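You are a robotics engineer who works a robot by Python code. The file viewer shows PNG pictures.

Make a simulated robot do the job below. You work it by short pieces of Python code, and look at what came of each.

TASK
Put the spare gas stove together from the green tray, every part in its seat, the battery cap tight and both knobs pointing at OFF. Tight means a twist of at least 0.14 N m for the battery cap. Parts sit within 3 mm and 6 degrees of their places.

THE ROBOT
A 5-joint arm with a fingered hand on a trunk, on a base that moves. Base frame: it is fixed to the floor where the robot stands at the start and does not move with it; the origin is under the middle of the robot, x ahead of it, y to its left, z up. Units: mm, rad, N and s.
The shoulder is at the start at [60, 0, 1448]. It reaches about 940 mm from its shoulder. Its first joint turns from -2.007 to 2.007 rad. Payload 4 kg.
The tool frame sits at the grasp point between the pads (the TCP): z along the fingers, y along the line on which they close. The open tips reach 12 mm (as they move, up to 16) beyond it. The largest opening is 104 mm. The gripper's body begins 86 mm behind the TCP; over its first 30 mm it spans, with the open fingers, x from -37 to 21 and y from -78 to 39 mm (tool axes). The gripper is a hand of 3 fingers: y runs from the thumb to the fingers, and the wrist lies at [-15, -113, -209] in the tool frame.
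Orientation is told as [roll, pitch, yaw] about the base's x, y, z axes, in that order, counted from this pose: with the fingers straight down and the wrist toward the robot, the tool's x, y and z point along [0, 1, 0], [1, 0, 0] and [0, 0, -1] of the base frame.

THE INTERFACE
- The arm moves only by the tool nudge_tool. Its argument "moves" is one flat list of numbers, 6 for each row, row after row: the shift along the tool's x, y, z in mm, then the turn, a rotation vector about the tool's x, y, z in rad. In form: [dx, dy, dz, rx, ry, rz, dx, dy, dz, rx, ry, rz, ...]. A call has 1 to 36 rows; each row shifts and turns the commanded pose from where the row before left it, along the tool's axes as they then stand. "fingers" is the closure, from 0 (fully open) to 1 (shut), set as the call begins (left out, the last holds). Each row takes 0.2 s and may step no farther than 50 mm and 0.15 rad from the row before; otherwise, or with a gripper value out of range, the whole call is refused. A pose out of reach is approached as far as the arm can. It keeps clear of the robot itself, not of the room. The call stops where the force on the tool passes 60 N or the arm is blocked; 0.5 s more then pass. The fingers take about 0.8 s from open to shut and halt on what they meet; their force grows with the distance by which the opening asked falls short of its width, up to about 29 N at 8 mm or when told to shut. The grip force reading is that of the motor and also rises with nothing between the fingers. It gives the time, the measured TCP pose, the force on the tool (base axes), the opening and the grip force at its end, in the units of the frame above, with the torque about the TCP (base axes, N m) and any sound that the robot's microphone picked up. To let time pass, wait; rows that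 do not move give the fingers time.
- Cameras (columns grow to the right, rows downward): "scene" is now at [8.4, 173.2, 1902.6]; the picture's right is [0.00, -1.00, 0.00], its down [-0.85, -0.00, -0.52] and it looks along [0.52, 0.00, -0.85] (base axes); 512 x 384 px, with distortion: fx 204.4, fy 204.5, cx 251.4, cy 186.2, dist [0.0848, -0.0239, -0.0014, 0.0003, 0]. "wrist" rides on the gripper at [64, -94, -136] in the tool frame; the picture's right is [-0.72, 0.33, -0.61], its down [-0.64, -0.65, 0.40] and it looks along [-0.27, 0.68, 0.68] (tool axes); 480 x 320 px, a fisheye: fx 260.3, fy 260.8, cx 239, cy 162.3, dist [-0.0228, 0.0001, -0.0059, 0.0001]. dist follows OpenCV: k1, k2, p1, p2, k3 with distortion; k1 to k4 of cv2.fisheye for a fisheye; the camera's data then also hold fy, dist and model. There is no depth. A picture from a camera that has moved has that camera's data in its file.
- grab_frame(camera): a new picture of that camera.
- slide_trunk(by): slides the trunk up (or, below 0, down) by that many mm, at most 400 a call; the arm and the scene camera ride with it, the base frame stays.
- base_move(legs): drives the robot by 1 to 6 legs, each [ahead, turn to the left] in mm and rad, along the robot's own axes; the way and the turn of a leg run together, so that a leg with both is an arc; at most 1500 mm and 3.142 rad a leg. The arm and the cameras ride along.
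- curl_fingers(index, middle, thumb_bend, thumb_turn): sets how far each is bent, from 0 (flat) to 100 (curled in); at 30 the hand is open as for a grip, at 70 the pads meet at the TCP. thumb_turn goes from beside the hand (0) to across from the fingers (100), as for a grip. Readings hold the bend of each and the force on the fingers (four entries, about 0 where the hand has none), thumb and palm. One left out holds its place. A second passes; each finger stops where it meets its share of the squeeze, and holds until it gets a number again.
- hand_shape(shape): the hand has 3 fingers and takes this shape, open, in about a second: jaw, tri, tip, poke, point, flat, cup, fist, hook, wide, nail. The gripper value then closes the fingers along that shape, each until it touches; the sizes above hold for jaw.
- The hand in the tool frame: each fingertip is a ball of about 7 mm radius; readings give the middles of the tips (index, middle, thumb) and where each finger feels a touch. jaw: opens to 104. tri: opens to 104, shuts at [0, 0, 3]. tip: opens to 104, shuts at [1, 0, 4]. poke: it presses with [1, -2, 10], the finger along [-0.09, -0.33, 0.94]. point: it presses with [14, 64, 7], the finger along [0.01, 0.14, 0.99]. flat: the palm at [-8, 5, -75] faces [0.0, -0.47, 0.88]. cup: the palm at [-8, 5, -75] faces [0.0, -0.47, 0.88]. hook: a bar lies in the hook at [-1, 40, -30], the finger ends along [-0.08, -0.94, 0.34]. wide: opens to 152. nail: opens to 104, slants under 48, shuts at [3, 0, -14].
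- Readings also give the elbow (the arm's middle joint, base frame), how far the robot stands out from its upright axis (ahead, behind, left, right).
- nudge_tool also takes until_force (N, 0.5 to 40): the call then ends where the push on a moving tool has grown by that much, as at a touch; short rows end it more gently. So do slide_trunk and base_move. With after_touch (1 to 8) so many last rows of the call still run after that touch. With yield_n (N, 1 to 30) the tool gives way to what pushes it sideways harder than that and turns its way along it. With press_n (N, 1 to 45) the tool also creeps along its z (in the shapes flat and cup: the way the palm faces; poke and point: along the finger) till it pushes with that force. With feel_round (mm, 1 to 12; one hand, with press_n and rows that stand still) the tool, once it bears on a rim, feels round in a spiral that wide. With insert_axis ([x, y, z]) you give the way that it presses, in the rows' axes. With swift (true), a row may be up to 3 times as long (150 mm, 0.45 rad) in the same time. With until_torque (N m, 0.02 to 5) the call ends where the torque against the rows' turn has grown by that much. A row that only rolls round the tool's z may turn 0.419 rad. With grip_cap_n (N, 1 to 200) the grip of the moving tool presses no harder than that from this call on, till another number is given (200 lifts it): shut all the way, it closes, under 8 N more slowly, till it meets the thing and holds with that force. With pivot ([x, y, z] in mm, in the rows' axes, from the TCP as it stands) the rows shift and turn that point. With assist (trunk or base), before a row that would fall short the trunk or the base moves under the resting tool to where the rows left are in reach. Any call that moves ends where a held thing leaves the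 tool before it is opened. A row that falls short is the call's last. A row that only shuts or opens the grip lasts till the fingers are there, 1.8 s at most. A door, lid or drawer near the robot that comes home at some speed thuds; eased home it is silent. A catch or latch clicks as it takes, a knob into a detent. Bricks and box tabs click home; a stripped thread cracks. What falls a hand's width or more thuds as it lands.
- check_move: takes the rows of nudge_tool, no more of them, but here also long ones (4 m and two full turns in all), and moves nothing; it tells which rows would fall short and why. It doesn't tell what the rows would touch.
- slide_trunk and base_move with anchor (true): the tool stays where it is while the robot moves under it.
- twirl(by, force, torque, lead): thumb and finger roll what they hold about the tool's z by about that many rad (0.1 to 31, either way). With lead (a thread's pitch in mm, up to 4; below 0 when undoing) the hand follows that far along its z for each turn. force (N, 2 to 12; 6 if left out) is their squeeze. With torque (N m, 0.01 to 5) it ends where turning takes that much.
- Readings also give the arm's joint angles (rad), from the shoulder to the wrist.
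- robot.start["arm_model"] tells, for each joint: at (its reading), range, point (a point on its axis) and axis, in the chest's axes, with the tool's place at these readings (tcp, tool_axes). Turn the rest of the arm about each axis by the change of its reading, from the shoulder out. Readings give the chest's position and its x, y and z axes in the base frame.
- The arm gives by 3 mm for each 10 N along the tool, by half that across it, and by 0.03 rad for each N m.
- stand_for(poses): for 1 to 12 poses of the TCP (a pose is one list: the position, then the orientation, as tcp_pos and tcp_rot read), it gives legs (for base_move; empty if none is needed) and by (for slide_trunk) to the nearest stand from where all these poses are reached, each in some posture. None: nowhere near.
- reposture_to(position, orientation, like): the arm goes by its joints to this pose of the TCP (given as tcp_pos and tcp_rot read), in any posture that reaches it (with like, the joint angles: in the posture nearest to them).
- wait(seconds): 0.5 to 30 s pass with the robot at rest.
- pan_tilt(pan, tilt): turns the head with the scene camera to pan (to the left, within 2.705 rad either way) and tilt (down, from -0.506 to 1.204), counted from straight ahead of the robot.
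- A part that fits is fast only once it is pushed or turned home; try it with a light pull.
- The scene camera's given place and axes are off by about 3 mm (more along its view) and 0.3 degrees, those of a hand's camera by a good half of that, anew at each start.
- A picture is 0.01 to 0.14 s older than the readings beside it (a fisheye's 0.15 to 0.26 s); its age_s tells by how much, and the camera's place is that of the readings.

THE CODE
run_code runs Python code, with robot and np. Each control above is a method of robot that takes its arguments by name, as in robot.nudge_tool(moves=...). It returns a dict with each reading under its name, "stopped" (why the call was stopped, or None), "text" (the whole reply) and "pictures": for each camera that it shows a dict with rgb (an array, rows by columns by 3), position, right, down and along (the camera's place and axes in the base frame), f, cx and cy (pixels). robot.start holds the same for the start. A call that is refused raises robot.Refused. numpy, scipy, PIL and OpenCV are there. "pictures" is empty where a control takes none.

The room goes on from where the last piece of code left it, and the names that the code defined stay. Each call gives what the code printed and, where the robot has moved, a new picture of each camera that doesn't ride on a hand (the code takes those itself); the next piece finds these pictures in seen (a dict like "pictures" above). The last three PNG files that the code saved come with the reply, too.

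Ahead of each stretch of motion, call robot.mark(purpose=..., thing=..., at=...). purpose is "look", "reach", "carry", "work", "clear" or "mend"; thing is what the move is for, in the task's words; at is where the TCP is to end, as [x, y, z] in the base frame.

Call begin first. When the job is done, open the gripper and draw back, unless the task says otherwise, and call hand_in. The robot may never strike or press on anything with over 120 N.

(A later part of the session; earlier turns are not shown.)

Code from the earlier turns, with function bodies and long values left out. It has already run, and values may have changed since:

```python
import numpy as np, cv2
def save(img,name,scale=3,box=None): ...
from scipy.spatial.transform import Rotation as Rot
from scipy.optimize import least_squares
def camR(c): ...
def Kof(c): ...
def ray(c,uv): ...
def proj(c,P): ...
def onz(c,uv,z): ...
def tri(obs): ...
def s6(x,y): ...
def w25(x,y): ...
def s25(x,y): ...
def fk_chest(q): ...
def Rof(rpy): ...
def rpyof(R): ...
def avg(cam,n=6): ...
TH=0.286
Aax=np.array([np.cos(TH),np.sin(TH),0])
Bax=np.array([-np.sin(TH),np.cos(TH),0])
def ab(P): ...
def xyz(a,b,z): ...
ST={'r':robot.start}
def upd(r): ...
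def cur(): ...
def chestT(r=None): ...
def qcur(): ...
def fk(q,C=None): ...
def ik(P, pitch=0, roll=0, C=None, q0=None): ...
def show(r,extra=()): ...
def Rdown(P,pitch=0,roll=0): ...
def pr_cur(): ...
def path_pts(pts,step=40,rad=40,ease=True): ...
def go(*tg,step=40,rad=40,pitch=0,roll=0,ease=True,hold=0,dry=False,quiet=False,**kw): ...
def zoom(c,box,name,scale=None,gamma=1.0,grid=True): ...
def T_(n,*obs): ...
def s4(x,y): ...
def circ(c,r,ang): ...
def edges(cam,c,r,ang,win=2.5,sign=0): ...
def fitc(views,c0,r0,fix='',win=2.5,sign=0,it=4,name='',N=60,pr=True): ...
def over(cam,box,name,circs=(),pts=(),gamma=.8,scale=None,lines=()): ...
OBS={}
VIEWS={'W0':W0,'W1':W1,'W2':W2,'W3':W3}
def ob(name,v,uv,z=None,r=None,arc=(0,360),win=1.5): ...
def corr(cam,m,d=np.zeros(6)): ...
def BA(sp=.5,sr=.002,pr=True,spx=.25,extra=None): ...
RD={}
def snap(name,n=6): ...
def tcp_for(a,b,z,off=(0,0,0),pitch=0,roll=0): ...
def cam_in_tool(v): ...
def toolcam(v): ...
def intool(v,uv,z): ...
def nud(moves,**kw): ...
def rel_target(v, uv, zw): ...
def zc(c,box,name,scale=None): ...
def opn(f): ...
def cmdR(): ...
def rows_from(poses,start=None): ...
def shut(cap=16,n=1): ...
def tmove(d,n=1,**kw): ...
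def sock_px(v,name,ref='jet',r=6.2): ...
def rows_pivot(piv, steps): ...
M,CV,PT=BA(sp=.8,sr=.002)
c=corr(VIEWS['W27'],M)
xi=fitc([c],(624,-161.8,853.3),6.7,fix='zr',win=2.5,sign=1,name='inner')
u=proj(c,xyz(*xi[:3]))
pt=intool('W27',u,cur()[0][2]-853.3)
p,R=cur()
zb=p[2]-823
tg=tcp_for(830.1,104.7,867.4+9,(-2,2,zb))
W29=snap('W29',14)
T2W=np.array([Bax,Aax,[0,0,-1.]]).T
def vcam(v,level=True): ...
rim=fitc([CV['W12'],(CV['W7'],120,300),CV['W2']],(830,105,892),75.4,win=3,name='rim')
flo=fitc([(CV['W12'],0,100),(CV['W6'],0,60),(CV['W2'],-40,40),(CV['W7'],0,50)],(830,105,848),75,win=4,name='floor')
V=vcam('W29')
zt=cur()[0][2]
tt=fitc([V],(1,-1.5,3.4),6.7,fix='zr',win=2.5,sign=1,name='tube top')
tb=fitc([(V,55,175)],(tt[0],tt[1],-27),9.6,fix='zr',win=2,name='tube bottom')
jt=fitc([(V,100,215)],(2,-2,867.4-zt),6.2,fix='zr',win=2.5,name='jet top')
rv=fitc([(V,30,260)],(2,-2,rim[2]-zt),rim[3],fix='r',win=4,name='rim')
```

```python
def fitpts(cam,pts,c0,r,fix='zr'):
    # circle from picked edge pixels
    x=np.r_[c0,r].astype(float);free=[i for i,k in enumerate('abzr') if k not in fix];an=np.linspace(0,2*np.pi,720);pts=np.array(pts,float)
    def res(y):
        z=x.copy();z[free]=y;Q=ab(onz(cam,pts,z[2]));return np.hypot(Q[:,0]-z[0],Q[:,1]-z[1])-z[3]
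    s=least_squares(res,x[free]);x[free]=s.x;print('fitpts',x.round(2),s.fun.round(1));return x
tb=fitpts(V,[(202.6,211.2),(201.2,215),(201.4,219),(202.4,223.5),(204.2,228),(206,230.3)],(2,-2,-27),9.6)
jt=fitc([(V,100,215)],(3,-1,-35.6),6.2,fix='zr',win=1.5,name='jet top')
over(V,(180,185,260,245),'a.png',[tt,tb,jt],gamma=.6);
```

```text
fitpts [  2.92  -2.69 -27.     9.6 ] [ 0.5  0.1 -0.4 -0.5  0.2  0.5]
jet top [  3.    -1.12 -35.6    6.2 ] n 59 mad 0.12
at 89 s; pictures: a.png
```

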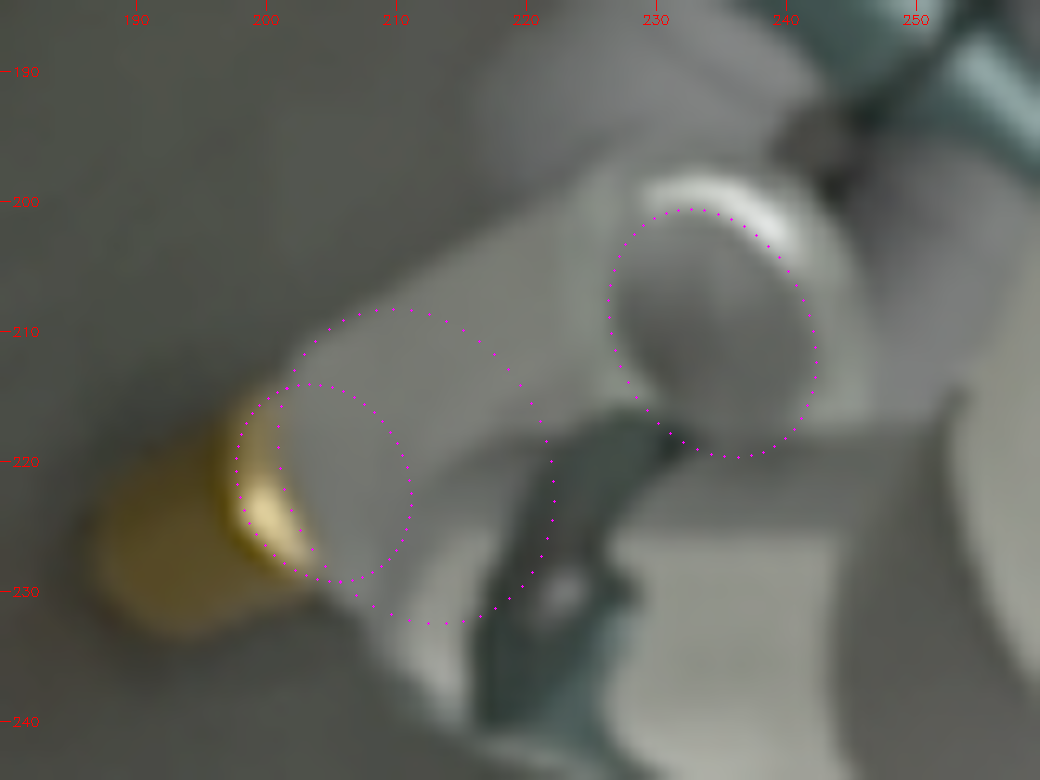

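```python
r=nud([1.3,0.2,3,0,0,0]+[0,0,3,0,0,0]+[0,0,2,0,0,0]*3+[0,0,4,0,0,0]*4+[0,0,2,0,0,0]*4,until_force=5)
```

```text
t 92.0 stop stopped in row 12: the force on the tool changed by as much as was asked; the commanded pose now lies on the row's line, as far along as the tool got | ab [828.1 107.1 874.8] rot [0.001, -0.003, 0.47] F [-0.5, -1.1, 2.1] T [0.01, -0.02, 0.0] gap 9.3 gf 14.1 ff [11.8, 5.0, 0.1, 0.0, 15.3, 0.1]
    touch [[3.9, 8.3, 4.0], [-6.1, 7.0, 4.1], [-0.4, -10.0, 2.9]]
    joints allow a turn about the tool's z of [0.0, 0.0]
    stopped in row 12 the force on the tool changed by as much as was asked; the commanded pose now lies on the row's line, as far along as the tool got
at 92 s; pictures: scene
```

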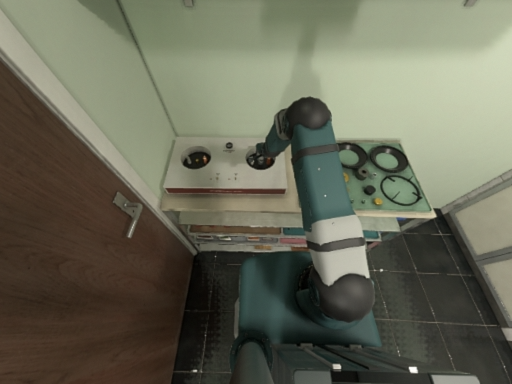

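```python
p,R=cur()
robot.mark(purpose='clear',thing='steel mixing tube',at=list(p+[0,0,60]))
opn(.66)
t2=ab(onz(CV['W18'],OBS['tube2']['W18'],853.4));print(t2)
tg=tcp_for(757,-446.5,885,(-3,2,0))
robot.mark(purpose='reach',thing='second steel mixing tube',at=list(tg+[0,0,-36]))
go(p+[0,0,70],xyz(790,-150,945),tg+[0,0,35],tg,step=48,rad=30)
W30=snap('W30',8)
c=corr(VIEWS['W30'],M)
xi=fitc([c],(757,-446.5,853.4),6.7,fix='zr',win=3.5,sign=1,name='inner')
over(c,(150,170,270,270),'a.png',[xi]);save(W30['rgb'],'b.png',3)
```

```text
[ 757.822 -447.954  853.4  ]
t 96.8 stop None | ab [ 757.8 -443.2  884.5] rot [0.0, 0.0, -0.402] F [-0.6, 0.4, -0.2] T [0.02, 0.02, -0.02] gap 36.0 gf 0.0 ff [0.1, 0.1, 0.0, 0.0, 0.0, 0.1]
    joints allow a turn about the tool's z of [0.0, 0.0]
   err [ 0.6 -0.1 -0.5]
snap W30 fk-read [-1.2  1.3 -1.2] [ 1.8 -0.6 -0.9]
inner [ 755.27 -447.36  853.4     6.7 ] n 57 mad 0.16
at 97 s; pictures: scene, a.png, b.png
```

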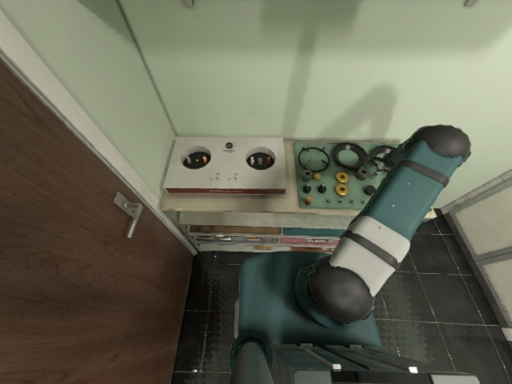

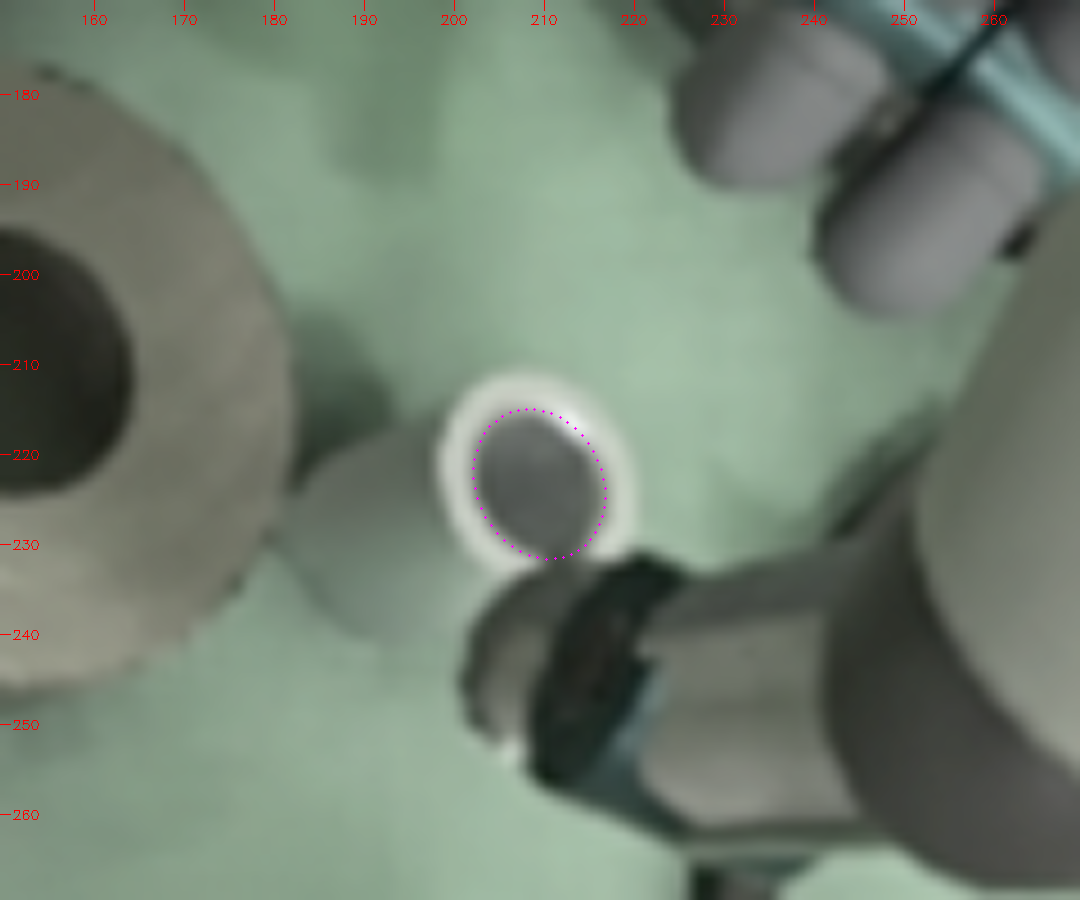

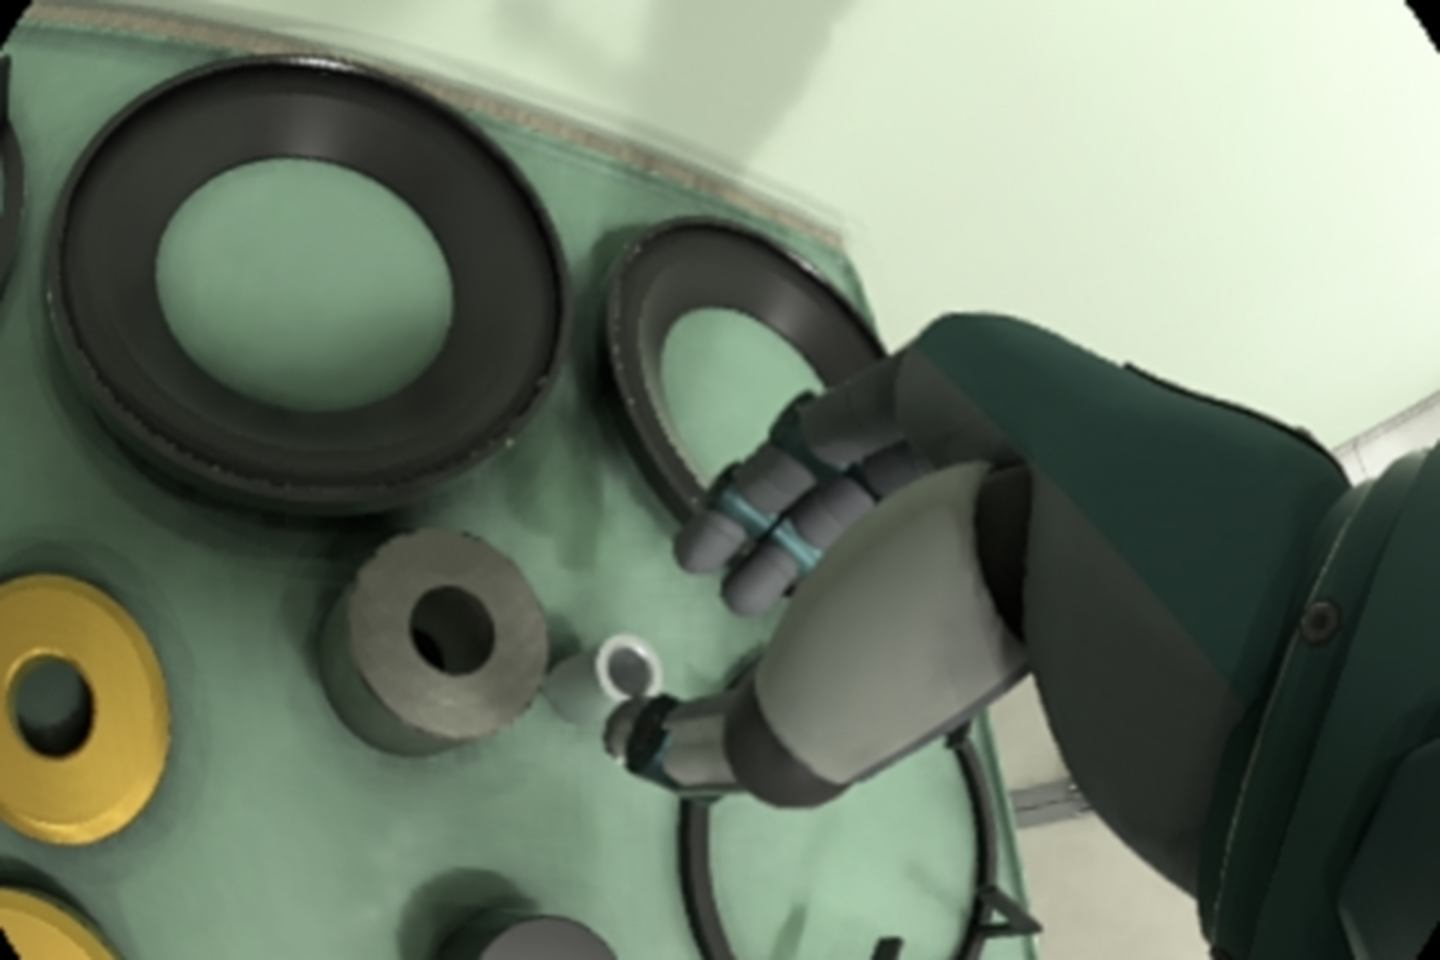

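```python
ob('tube2','W30',proj(c,xyz(*xi[:3])));ob('grey2','W30',(150.7,209.8),861,10.2,win=2)
tg=tcp_for(755.5,-447,848.5,(-3,2,0))
go(tg,step=18,until_force=6)
W31=snap('W31',8)
V=vcam('W31');zt=cur()[0][2]
xi=fitc([V],(2,-3,853.3-zt),6.7,fix='zr',win=3,sign=1,name='inner')
over(V,(175,170,280,260),'a.png',[xi,(xi[0],xi[1],823-zt,9.6)])
if np.hypot(xi[1]+3,xi[0]-2.3)<2.3:
    shut(14,3);W32=snap('W32',8);zc(W32,(175,170,280,260),'b.png')
```

```text
grey2 W30 [-0.1 -0.3] r 10.2
t 98.8 stop None | ab [ 755.7 -443.8  848.5] rot [-0.002, -0.001, -0.402] F [0.8, 0.1, 1.2] T [0.01, -0.01, 0.01] gap 36.0 gf 0.1 ff [0.1, 0.1, 0.0, 0.1, 0.0, 0.0]
    joints allow a turn about the tool's z of [0.0, 0.0]
   err [-0.1 -0.4 -0. ]
snap W31 fk-read [-0.4  2.3 -0.8] [ 2.7 -2.1 -1. ]
inner [ 4.87 -2.53  4.8   6.7 ] n 59 mad 0.36
at 99 s; pictures: scene, a.png
```

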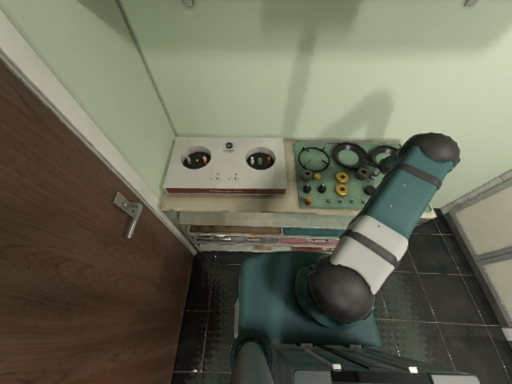

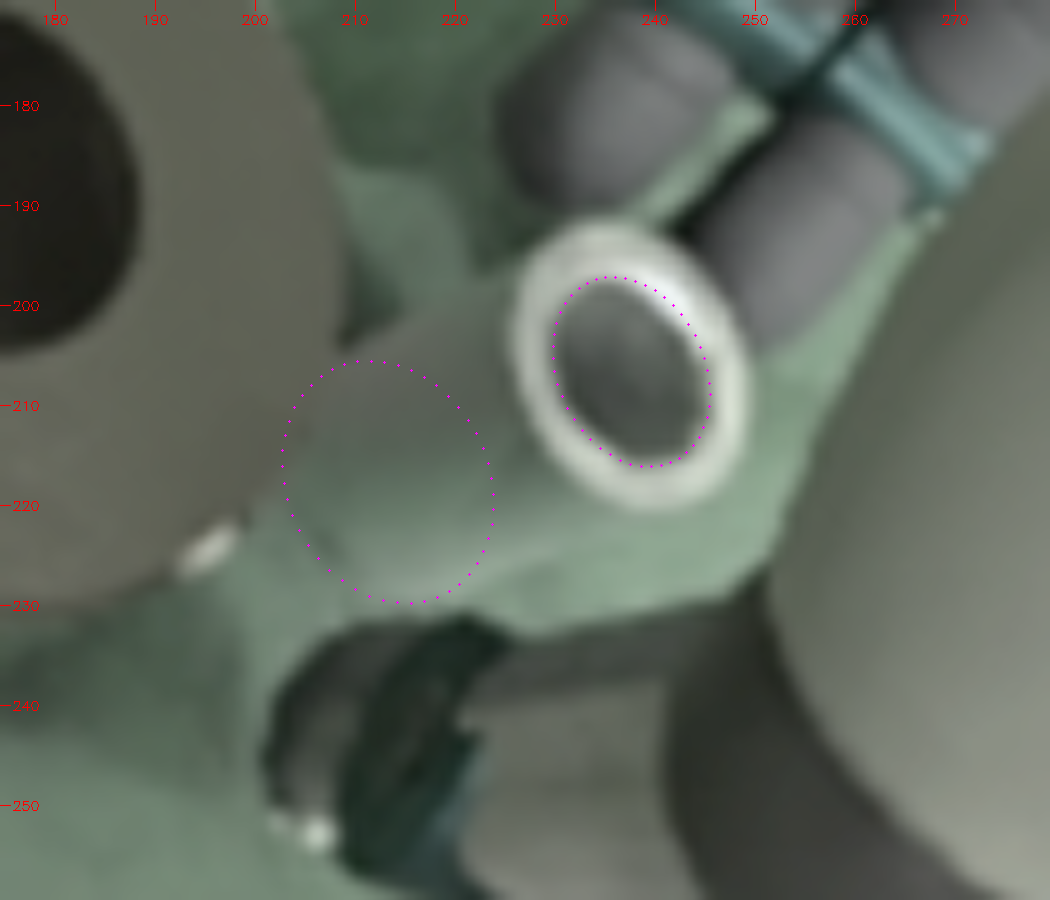

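```python
r=nud([0,1.5,0,0,0,0],fingers=.72)
r=shut(14,3)
assert r['grasp_force']>4
p,R=cur();zb=p[2]-823
tg=tcp_for(832.7,426.3,867.3+11,(-2.5,3,zb))
robot.mark(purpose='carry',thing='second steel mixing tube',at=list(tg+[0,0,-31]))
go(p+[0,0,110],xyz(760,0,965),tg+[0,0,50],tg,step=48,rad=45)
W32=snap('W32',14)
save(W32['rgb'],'b.png',3)
V=vcam('W32');zt=cur()[0][2]
rv=fitc([(V,30,260)],(2,-2,rim[2]-zt),rim[3],fix='r',win=4,name='rim')
tt=fitc([V],(2.5,-2.5,30.4-zb),6.7,fix='zr',win=3,sign=1,name='tube top')
jt=fitc([(V,100,215)],(rv[0],rv[1],rv[2]-25.2),6.2,fix='zr',win=1.5,name='jet top')
over(V,(180,185,260,245),'a.png',[tt,jt,(tt[0],tt[1],-zb,9.6)],gamma=.6);
```

```text
t 99.5 stop None | ab [ 756.1 -444.8  849.1] rot [-0.002, -0.001, -0.402] F [0.5, -0.4, 0.3] T [0.01, 0.0, 0.01] gap 32.5 gf 3.1 ff [0.1, 0.0, 0.0, 0.0, 0.1, 0.0]
    joints allow a turn about the tool's z of [0.0, 0.0]
t 101.1 stop None | ab [ 756.2 -444.8  848.8] rot [-0.002, -0.001, -0.402] F [-1.3, -0.3, -0.4] T [0.0, 0.01, 0.01] gap 13.5 gf 14.0 ff [7.9, 5.6, 0.0, 0.0, 11.9, 0.1]
    mean force [0.18, -0.2, -0.06]
    touch [[4.6, 9.8, 2.8], [-7.9, 8.2, 3.7], [-1.5, -8.0, 3.0]]
    joints allow a turn about the tool's z of [0.0, 0.0]
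   tips [[5.7, 13.9, 4.1], [-10.0, 12.0, 4.4], [0.5, -13.5, 2.9]]
t 106.5 stop None | ab [828.9 426.4 903.6] rot [-0.001, -0.002, 0.905] F [0.4, -0.7, -0.8] T [0.0, 0.0, -0.01] gap 13.4 gf 13.7 ff [7.9, 4.9, 0.0, 0.0, 11.4, 0.0]
    touch [[5.3, 10.9, 3.8], [-8.2, 8.1, 3.0], [-0.4, -8.1, 3.6]]
    joints allow a turn about the tool's z of [0.0, 0.0]
   err [ 0.1 -0.2 -0.5]
snap W32 fk-read [-0.1  2.3 -0.6] [ 2.9 -1.  -1.4]
rim [  2.36  -2.47 -10.11  75.07] n 52 mad 0.16
tube top [ 3.35 -2.9   4.6   6.7 ] n 43 mad 0.35
jet top [  2.26  -2.41 -35.31   6.2 ] n 60 mad 0.09
at 106 s; pictures: scene, b.png, a.png
```

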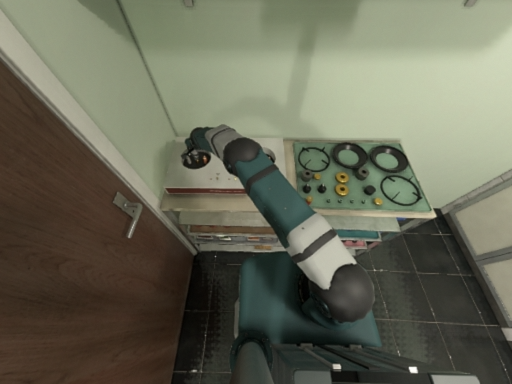

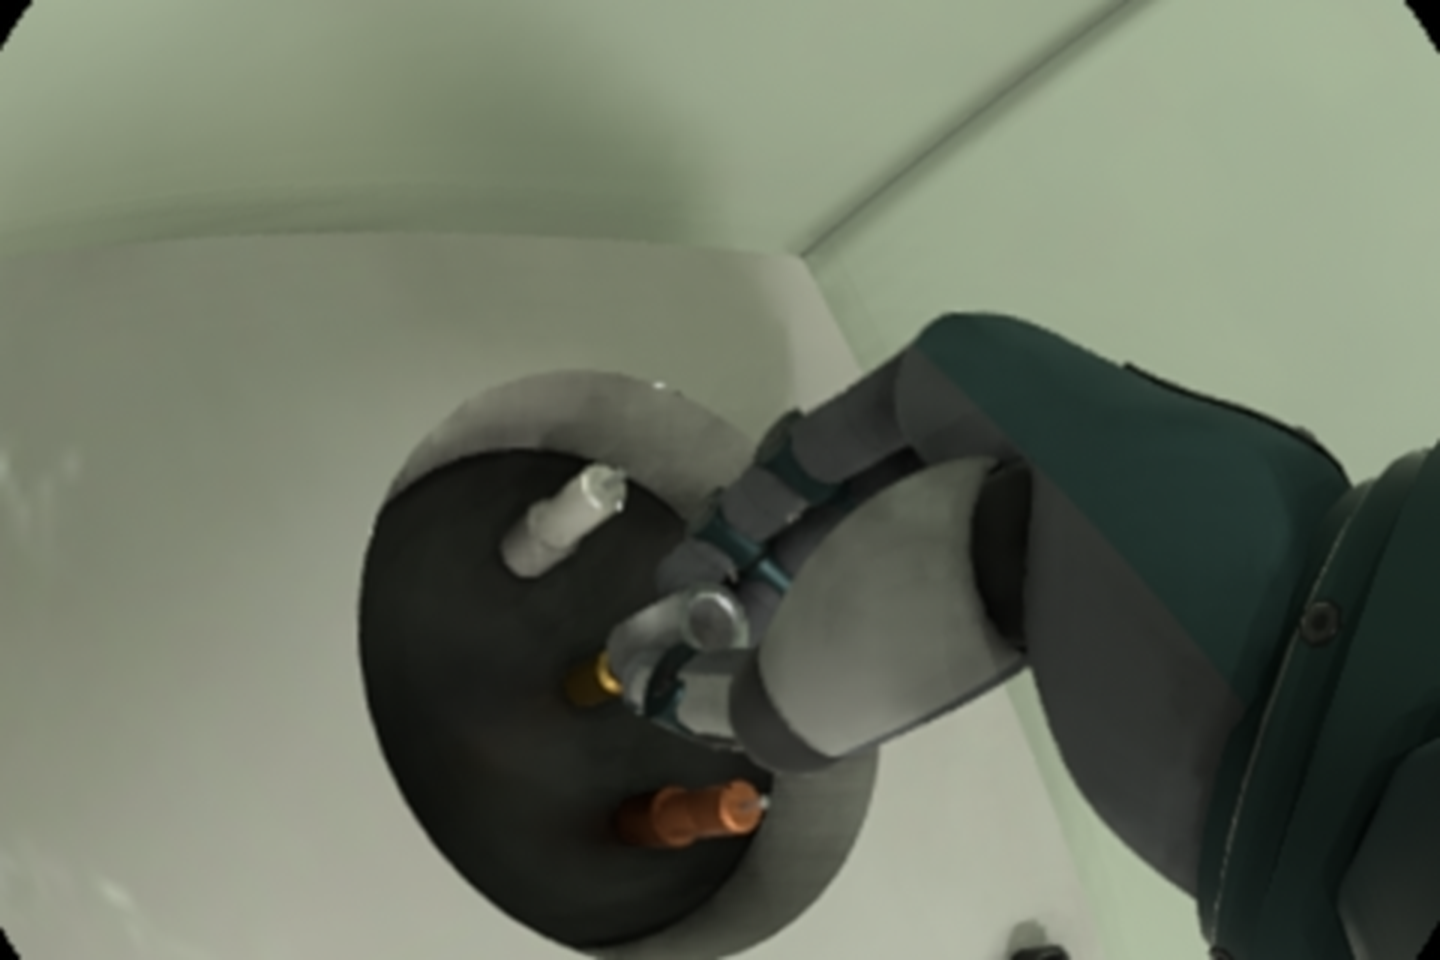

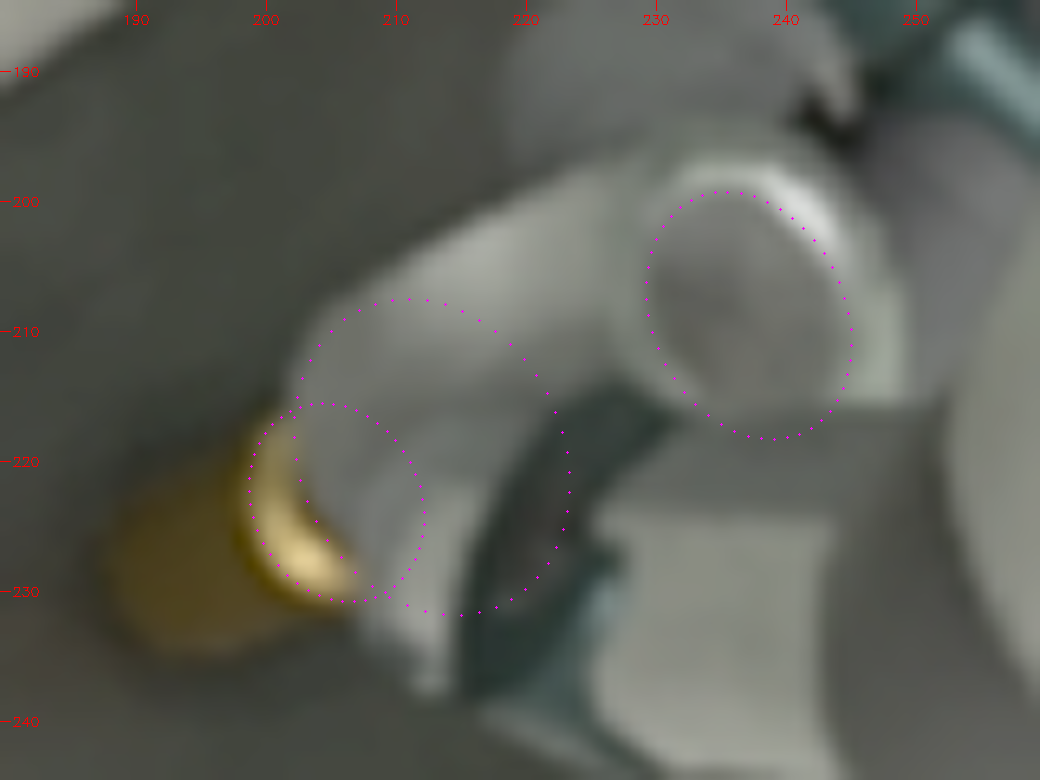

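```python
r=nud([0.1,-1.1,3,0,0,0]+[0,0,3,0,0,0]+[0,0,2,0,0,0]*3+[0,0,4,0,0,0]*4+[0,0,2,0,0,0]*5,until_force=5)
```

```text
t 109.8 stop stopped in row 14: the force on the tool changed by as much as was asked; the commanded pose now lies on the row's line, as far along as the tool got | ab [829.  427.6 874.3] rot [-0.001, -0.004, 0.905] F [0.1, 0.2, 2.4] T [-0.03, -0.02, -0.04] gap 13.1 gf 14.1 ff [7.6, 5.1, 0.1, 0.1, 12.3, 0.0]
    touch [[4.6, 10.0, 3.3], [-8.4, 7.7, 3.2], [0.0, -7.4, 2.9]]
    joints allow a turn about the tool's z of [0.0, 0.0]
    stopped in row 14 the force on the tool changed by as much as was asked; the commanded pose now lies on the row's line, as far along as the tool got
at 110 s; pictures: scene
```

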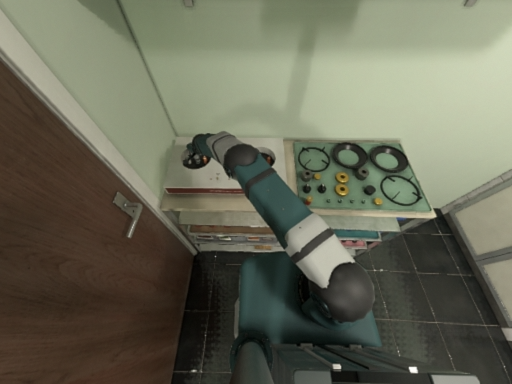

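```python
p,R=cur()
robot.mark(purpose='clear',thing='second steel mixing tube',at=list(p+[0,0,60]))
opn(.66)
go(p+[0,0,40],step=25,quiet=True,ease=False)
p,R=cur()
tg=tcp_for(756.4,-127,888,(-2,1,0))
robot.mark(purpose='reach',thing='burner body',at=list(tg+[0,0,-34]))
go(p+[0,0,30],xyz(775,20,945),tg+[0,0,35],tg,step=48,rad=30,fingers=.40)
W33=snap('W33',8)
V=vcam('W33');zt=cur()[0][2]
xi=fitc([(V,0,360)],(1,-2,860.8-zt),10.2,fix='zr',win=4,sign=1,name='bore')
over(V,(130,150,290,290),'a.png',[xi,(xi[0],xi[1],xi[2],24.5)]);print(ST['r']['fingertips'])
```

```text
t 115.2 stop None | ab [ 756.7 -122.4  887.6] rot [0.006, -0.003, 0.066] F [0.0, 0.0, 0.6] T [-0.01, -0.03, -0.01] gap 62.1 gf 0.1 ff [0.0, 0.0, 0.0, 0.0, 0.0, 0.0]
    joints allow a turn about the tool's z of [0.0, 0.0]
   err [ 0.1  2.5 -0.4]
snap W33 fk-read [-0.7 -0.  -1.2] [-1.7 -1.1  0.9]
bore [  1.23  -1.64 -26.8   10.2 ] n 60 mad 0.06
[[5.9, 38.7, 3.3], [-11.3, 38.6, 4.0], [0.0, -38.8, 3.5]]
at 115 s; pictures: scene, a.png
```

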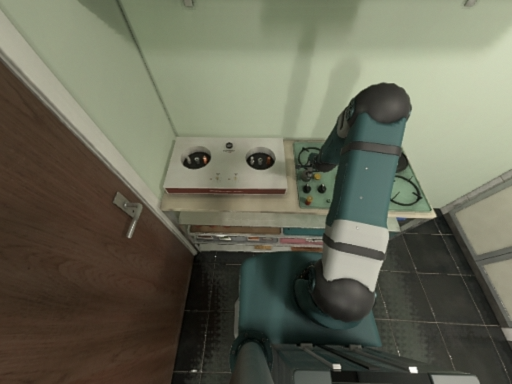

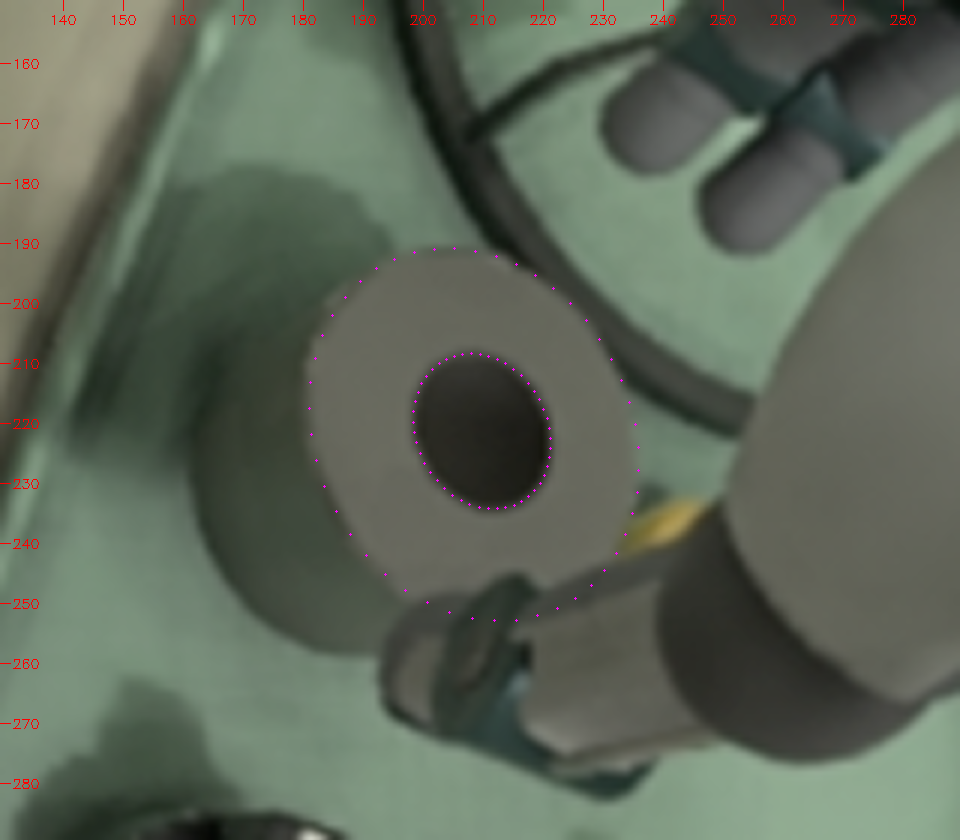

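```python
p,R=cur()
r=go(p+R@np.array([0.3,0,0])+[0,0,-34],step=12,ease=False,until_force=5)
assert not r['stopped']
r=shut(22,3)
W34=snap('W34',8)
V=vcam('W34');zt=cur()[0][2];zb=zt-823
xi=fitc([V],(1,-2,860.8-zt),10.2,fix='zr',win=4,sign=1,name='bore')
over(V,(150,150,290,280),'a.png',[xi,(xi[0],xi[1],-zb,24.5)])
assert r['grasp_force']>8
p,R=cur()
tg=tcp_for(830,104.7,878.5+22,(xi[1],xi[0],zb))
robot.mark(purpose='carry',thing='burner body',at=list(tg+[0,0,-52]))
go(p+[0,0,100],xyz(800,20,958),tg+[0,0,25],tg,step=42,rad=30)
W35=snap('W35',12)
save(W35['rgb'],'b.png',3)
```

```text
t 117.0 stop None | ab [ 754.1 -123.2  855.3] rot [0.002, -0.001, 0.07] F [0.2, -0.2, -0.2] T [0.01, 0.0, 0.04] gap 62.1 gf 0.0 ff [0.1, 0.0, 0.0, 0.0, 0.0, 0.0]
    joints allow a turn about the tool's z of [0.0, 0.0]
   err [-2.3 -1.8  1.7]
t 118.8 stop None | ab [ 754.4 -123.1  855.1] rot [0.002, -0.001, 0.07] F [0.5, 0.9, 0.6] T [-0.03, -0.01, 0.0] gap 39.6 gf 22.4 ff [13.2, 7.3, 0.0, 0.0, 20.1, 0.0]
    mean force [0.12, 0.12, -0.06]
    touch [[5.4, 23.6, 4.7], [-10.7, 22.7, 4.2], [0.3, -25.6, 3.2]]
    joints allow a turn about the tool's z of [0.0, 0.0]
   tips [[6.3, 28.7, 3.2], [-12.0, 27.1, 3.8], [-0.4, -29.0, 2.8]]
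snap W34 fk-read [ 0.6  1.1 -1.8] [-0.9  1.   1. ]
bore [ 3.79 -2.88  5.7  10.2 ] n 60 mad 0.26
t 121.4 stop None | ab [826.3 105.9 931. ] rot [0.002, 0.004, 0.468] F [-0.4, 0.3, -2.0] T [0.0, -0.03, 0.0] gap 39.1 gf 22.1 ff [13.2, 7.2, 0.0, 0.0, 20.0, 0.0]
    touch [[4.8, 23.7, 4.2], [-9.7, 22.0, 4.3], [-0.9, -25.3, 2.8]]
    joints allow a turn about the tool's z of [0.0, 0.0]
   err [ 0.8 -0.7 -1.6]
snap W35 fk-read [ 0.6  0.9 -1.7] [ 0.2 -0.7  0.1]
at 121 s; pictures: scene, a.png, b.png
```

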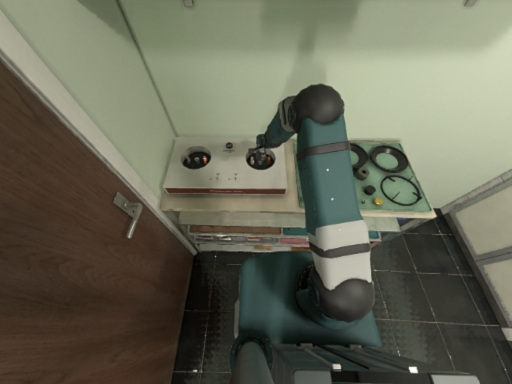

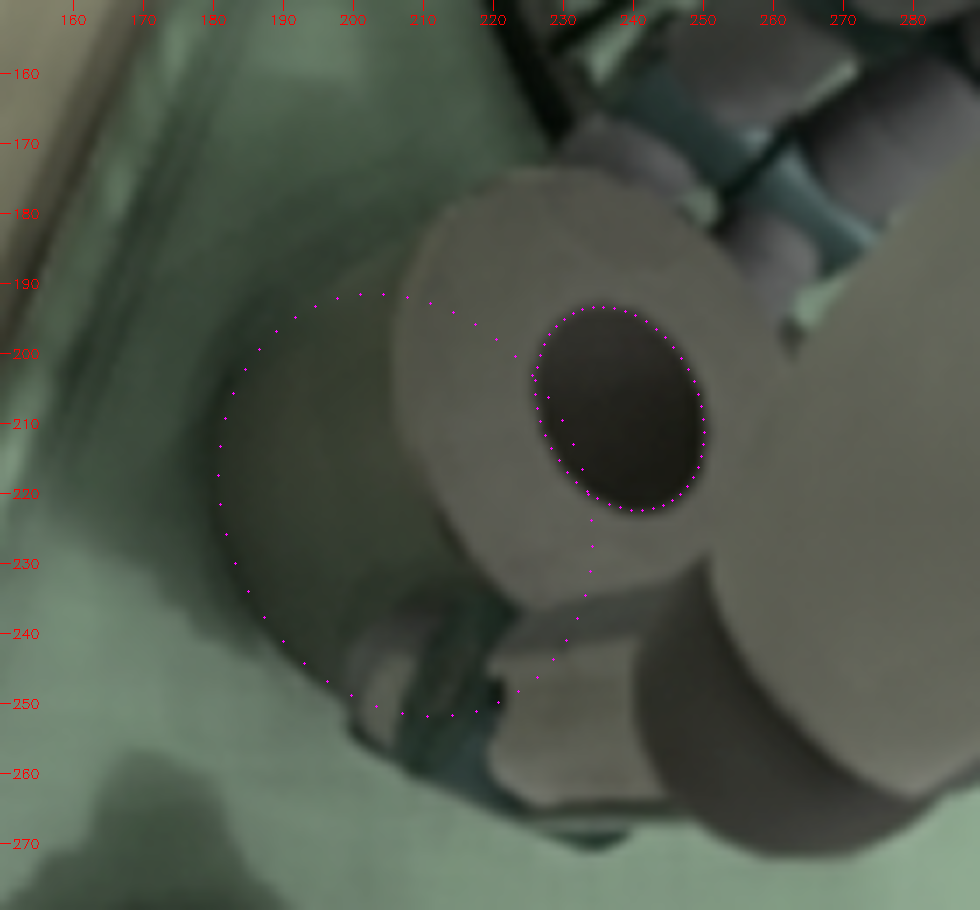

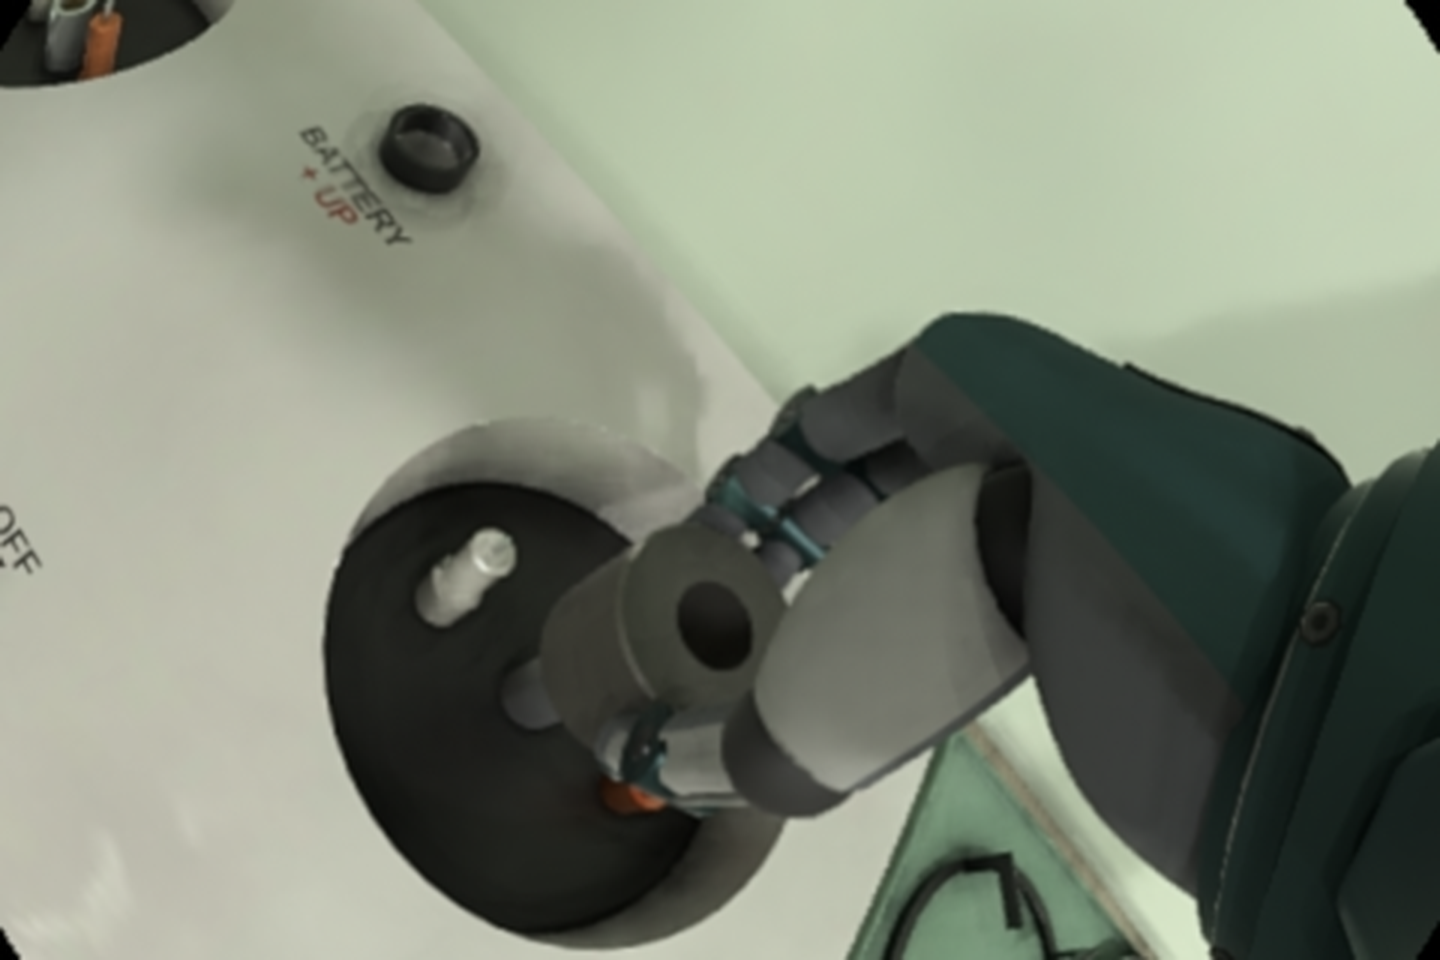

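```python
def well(v,g=(3,-2),arc=(30,270),win=4):
    V=vcam(v);zt=RD[v]['tcp_pos'][2]
    return fitc([(V,*arc)],(g[0],g[1],892.6-zt),75.07,fix='r',win=win,name='rim',N=120,it=5)
V=vcam('W35');rv=well('W35')
ht=fitc([V],xi[:3],10.2,fix='zr',win=3,sign=1,name='bore')
hb=fitc([(V,75,175)],(ht[0],ht[1],-zb),24.5,fix='zr',win=2,name='bottom')
tf=fitc([(V,70,220)],(rv[0],rv[1],rv[2]-44.3),9.6,fix='zr',win=2,name='tube foot')
over(V,(150,160,280,270),'a.png',[ht,hb,tf],gamma=.6)
d=np.array([rv[1]-ht[1],rv[0]-ht[0]]);gap=-(rv[2]-14)-zb;print(d,gap)
tmove([d[0],d[1],gap-4],2)
W36=snap('W36',10);rv=well('W36');print('left',rv[1]-ht[1],rv[0]-ht[0],'gap',-(rv[2]-14)-zb)
```

```text
rim [  2.93  -0.07 -40.72  75.07] n 115 mad 0.13
bore [ 3.49 -2.6   5.7  10.2 ] n 60 mad 0.3
bottom [  2.38  -2.3  -32.1   24.5 ] n 58 mad 0.12
tube foot [  2.31   1.13 -85.02   9.6 ] n 60 mad 0.11
[ 2.533 -0.559] 22.623715613236513
t 122.3 stop None | ab [827.4 108.6 912.8] rot [0.004, 0.002, 0.47] F [0.1, 0.5, -2.7] T [0.01, 0.02, 0.02] gap 39.1 gf 21.9 ff [13.0, 7.2, 0.0, 0.1, 19.9, 0.0]
    touch [[4.7, 23.4, 3.8], [-10.1, 21.9, 4.0], [-0.2, -25.0, 3.4]]
    joints allow a turn about the tool's z of [0.0, 0.0]
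snap W36 fk-read [-1.9 -0.1 -2. ] [-0.5  1.1 -1. ]
rim [  4.25  -3.11 -19.34  75.07] n 111 mad 0.15
left -0.5036459772722148 0.7608384199745353 gap 1.2393091651451158
at 122 s; pictures: scene, a.png
```

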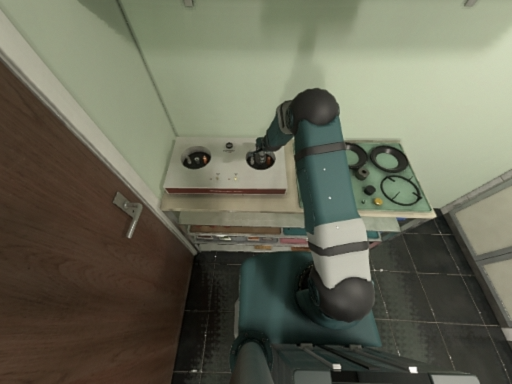

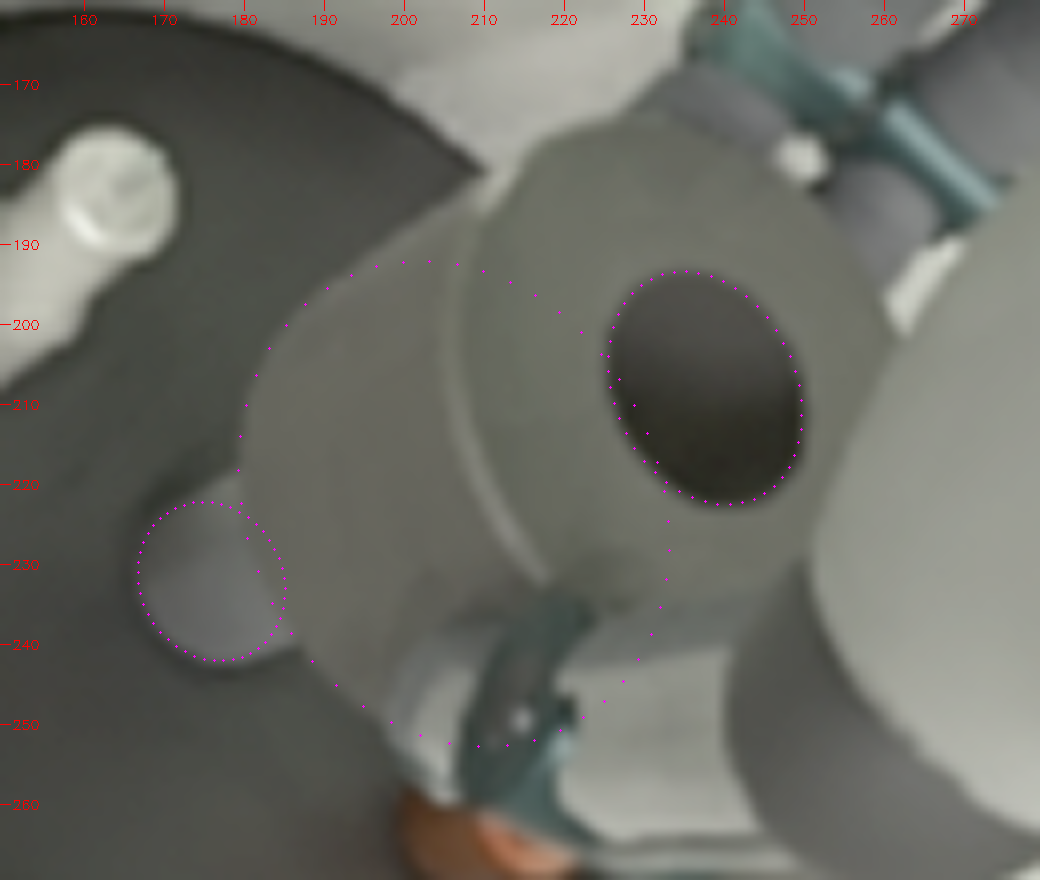

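```python
r=nud([0,0.8,1,0,0,0]+[0,0,2,0,0,0]*3+[0,0,4,0,0,0]*6+[0,0,2,0,0,0]*5,until_force=7)
```

```text
t 125.7 stop stopped in row 15: the force on the tool changed by as much as was asked; the commanded pose now lies on the row's line, as far along as the tool got | ab [827.2 109.3 878.9] rot [0.004, -0.007, 0.47] F [0.5, -0.2, 0.3] T [0.02, -0.03, 0.01] gap 38.3 gf 22.2 ff [13.8, 7.9, 0.0, 0.0, 21.2, 0.1]
    touch [[4.1, 24.4, 4.0], [-10.3, 22.5, 3.4], [-0.1, -24.3, 2.8]]
    joints allow a turn about the tool's z of [0.0, 0.0]
    stopped in row 15 the force on the tool changed by as much as was asked; the commanded pose now lies on the row's line, as far along as the tool got
at 126 s; pictures: scene
```

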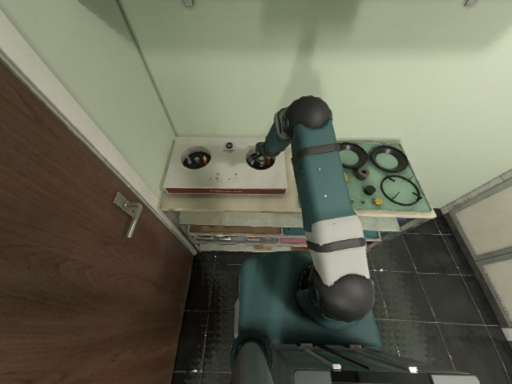

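```python
p,R=cur()
robot.mark(purpose='clear',thing='burner body',at=list(p+[0,0,60]))
opn(.40)
tg=tcp_for(766.5,-398.2,888,(-2,2,0))
robot.mark(purpose='reach',thing='second burner body',at=list(tg+[0,0,-34]))
go(p+[0,0,65],xyz(795,-130,945),tg+[0,0,35],tg,step=48,rad=30)
W37=snap('W37',8)
V=vcam('W37');zt=cur()[0][2]
xi=fitc([V],(2,-2,860.8-zt),10.2,fix='zr',win=4,sign=1,name='bore')
over(V,(130,150,290,290),'a.png',[xi,(xi[0],xi[1],xi[2],24.5)])
assert np.hypot(xi[0]-2,xi[1]+2)<5
p,R=cur()
r=go(p+R@np.array([xi[1]+2,xi[0]-2,0])+[0,0,854.5-zt],step=12,ease=False,until_force=5)
assert not r['stopped']
r=shut(22,3)
W38=snap('W38',8)
V=vcam('W38');zt=cur()[0][2];zb=zt-823
xi=fitc([V],(2,-2,860.8-zt),10.2,fix='zr',win=4,sign=1,name='bore')
over(V,(150,150,290,280),'b.png',[xi,(xi[0],xi[1],-zb,24.5)]);
```

```text
t 130.3 stop None | ab [ 767.8 -396.2  887. ] rot [0.001, -0.001, -0.339] F [0.6, -0.3, -0.5] T [0.0, 0.0, 0.0] gap 62.4 gf 0.1 ff [0.0, 0.0, 0.1, 0.0, 0.1, 0.0]
    joints allow a turn about the tool's z of [0.0, 0.0]
   err [ 1.9 -0.3 -1. ]
snap W37 fk-read [-1.7  0.3  0.2] [-0.4 -2.  -0.1]
bore [ -0.41  -0.22 -26.2   10.2 ] n 60 mad 0.08
t 131.9 stop None | ab [ 765.6 -393.   854.9] rot [0.001, -0.001, -0.337] F [-0.3, -0.3, -0.4] T [-0.01, 0.01, 0.01] gap 62.4 gf 0.0 ff [0.0, 0.0, 0.0, 0.1, 0.0, 0.0]
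    joints allow a turn about the tool's z of [0.0, 0.0]
   err [-1.3  0.   0.4]
t 133.8 stop None | ab [ 765.7 -393.1  855.3] rot [0.001, -0.001, -0.337] F [0.3, 0.8, 0.0] T [-0.04, -0.02, 0.03] gap 39.8 gf 21.7 ff [13.3, 6.8, 0.0, 0.1, 20.4, 0.0]
    mean force [0.28, 0.12, 0.09]
    touch [[5.3, 25.4, 4.0], [-9.4, 24.2, 3.6], [-1.5, -24.3, 3.5]]
    joints allow a turn about the tool's z of [0.0, 0.0]
   tips [[6.0, 29.6, 4.5], [-12.7, 28.0, 4.1], [0.0, -29.0, 4.0]]
snap W38 fk-read [-0.1  1.3 -0.3] [-0.2 -3.   1.2]
bore [ 3.95 -2.65  5.5  10.2 ] n 60 mad 0.18
at 134 s; pictures: scene, a.png, b.png
```

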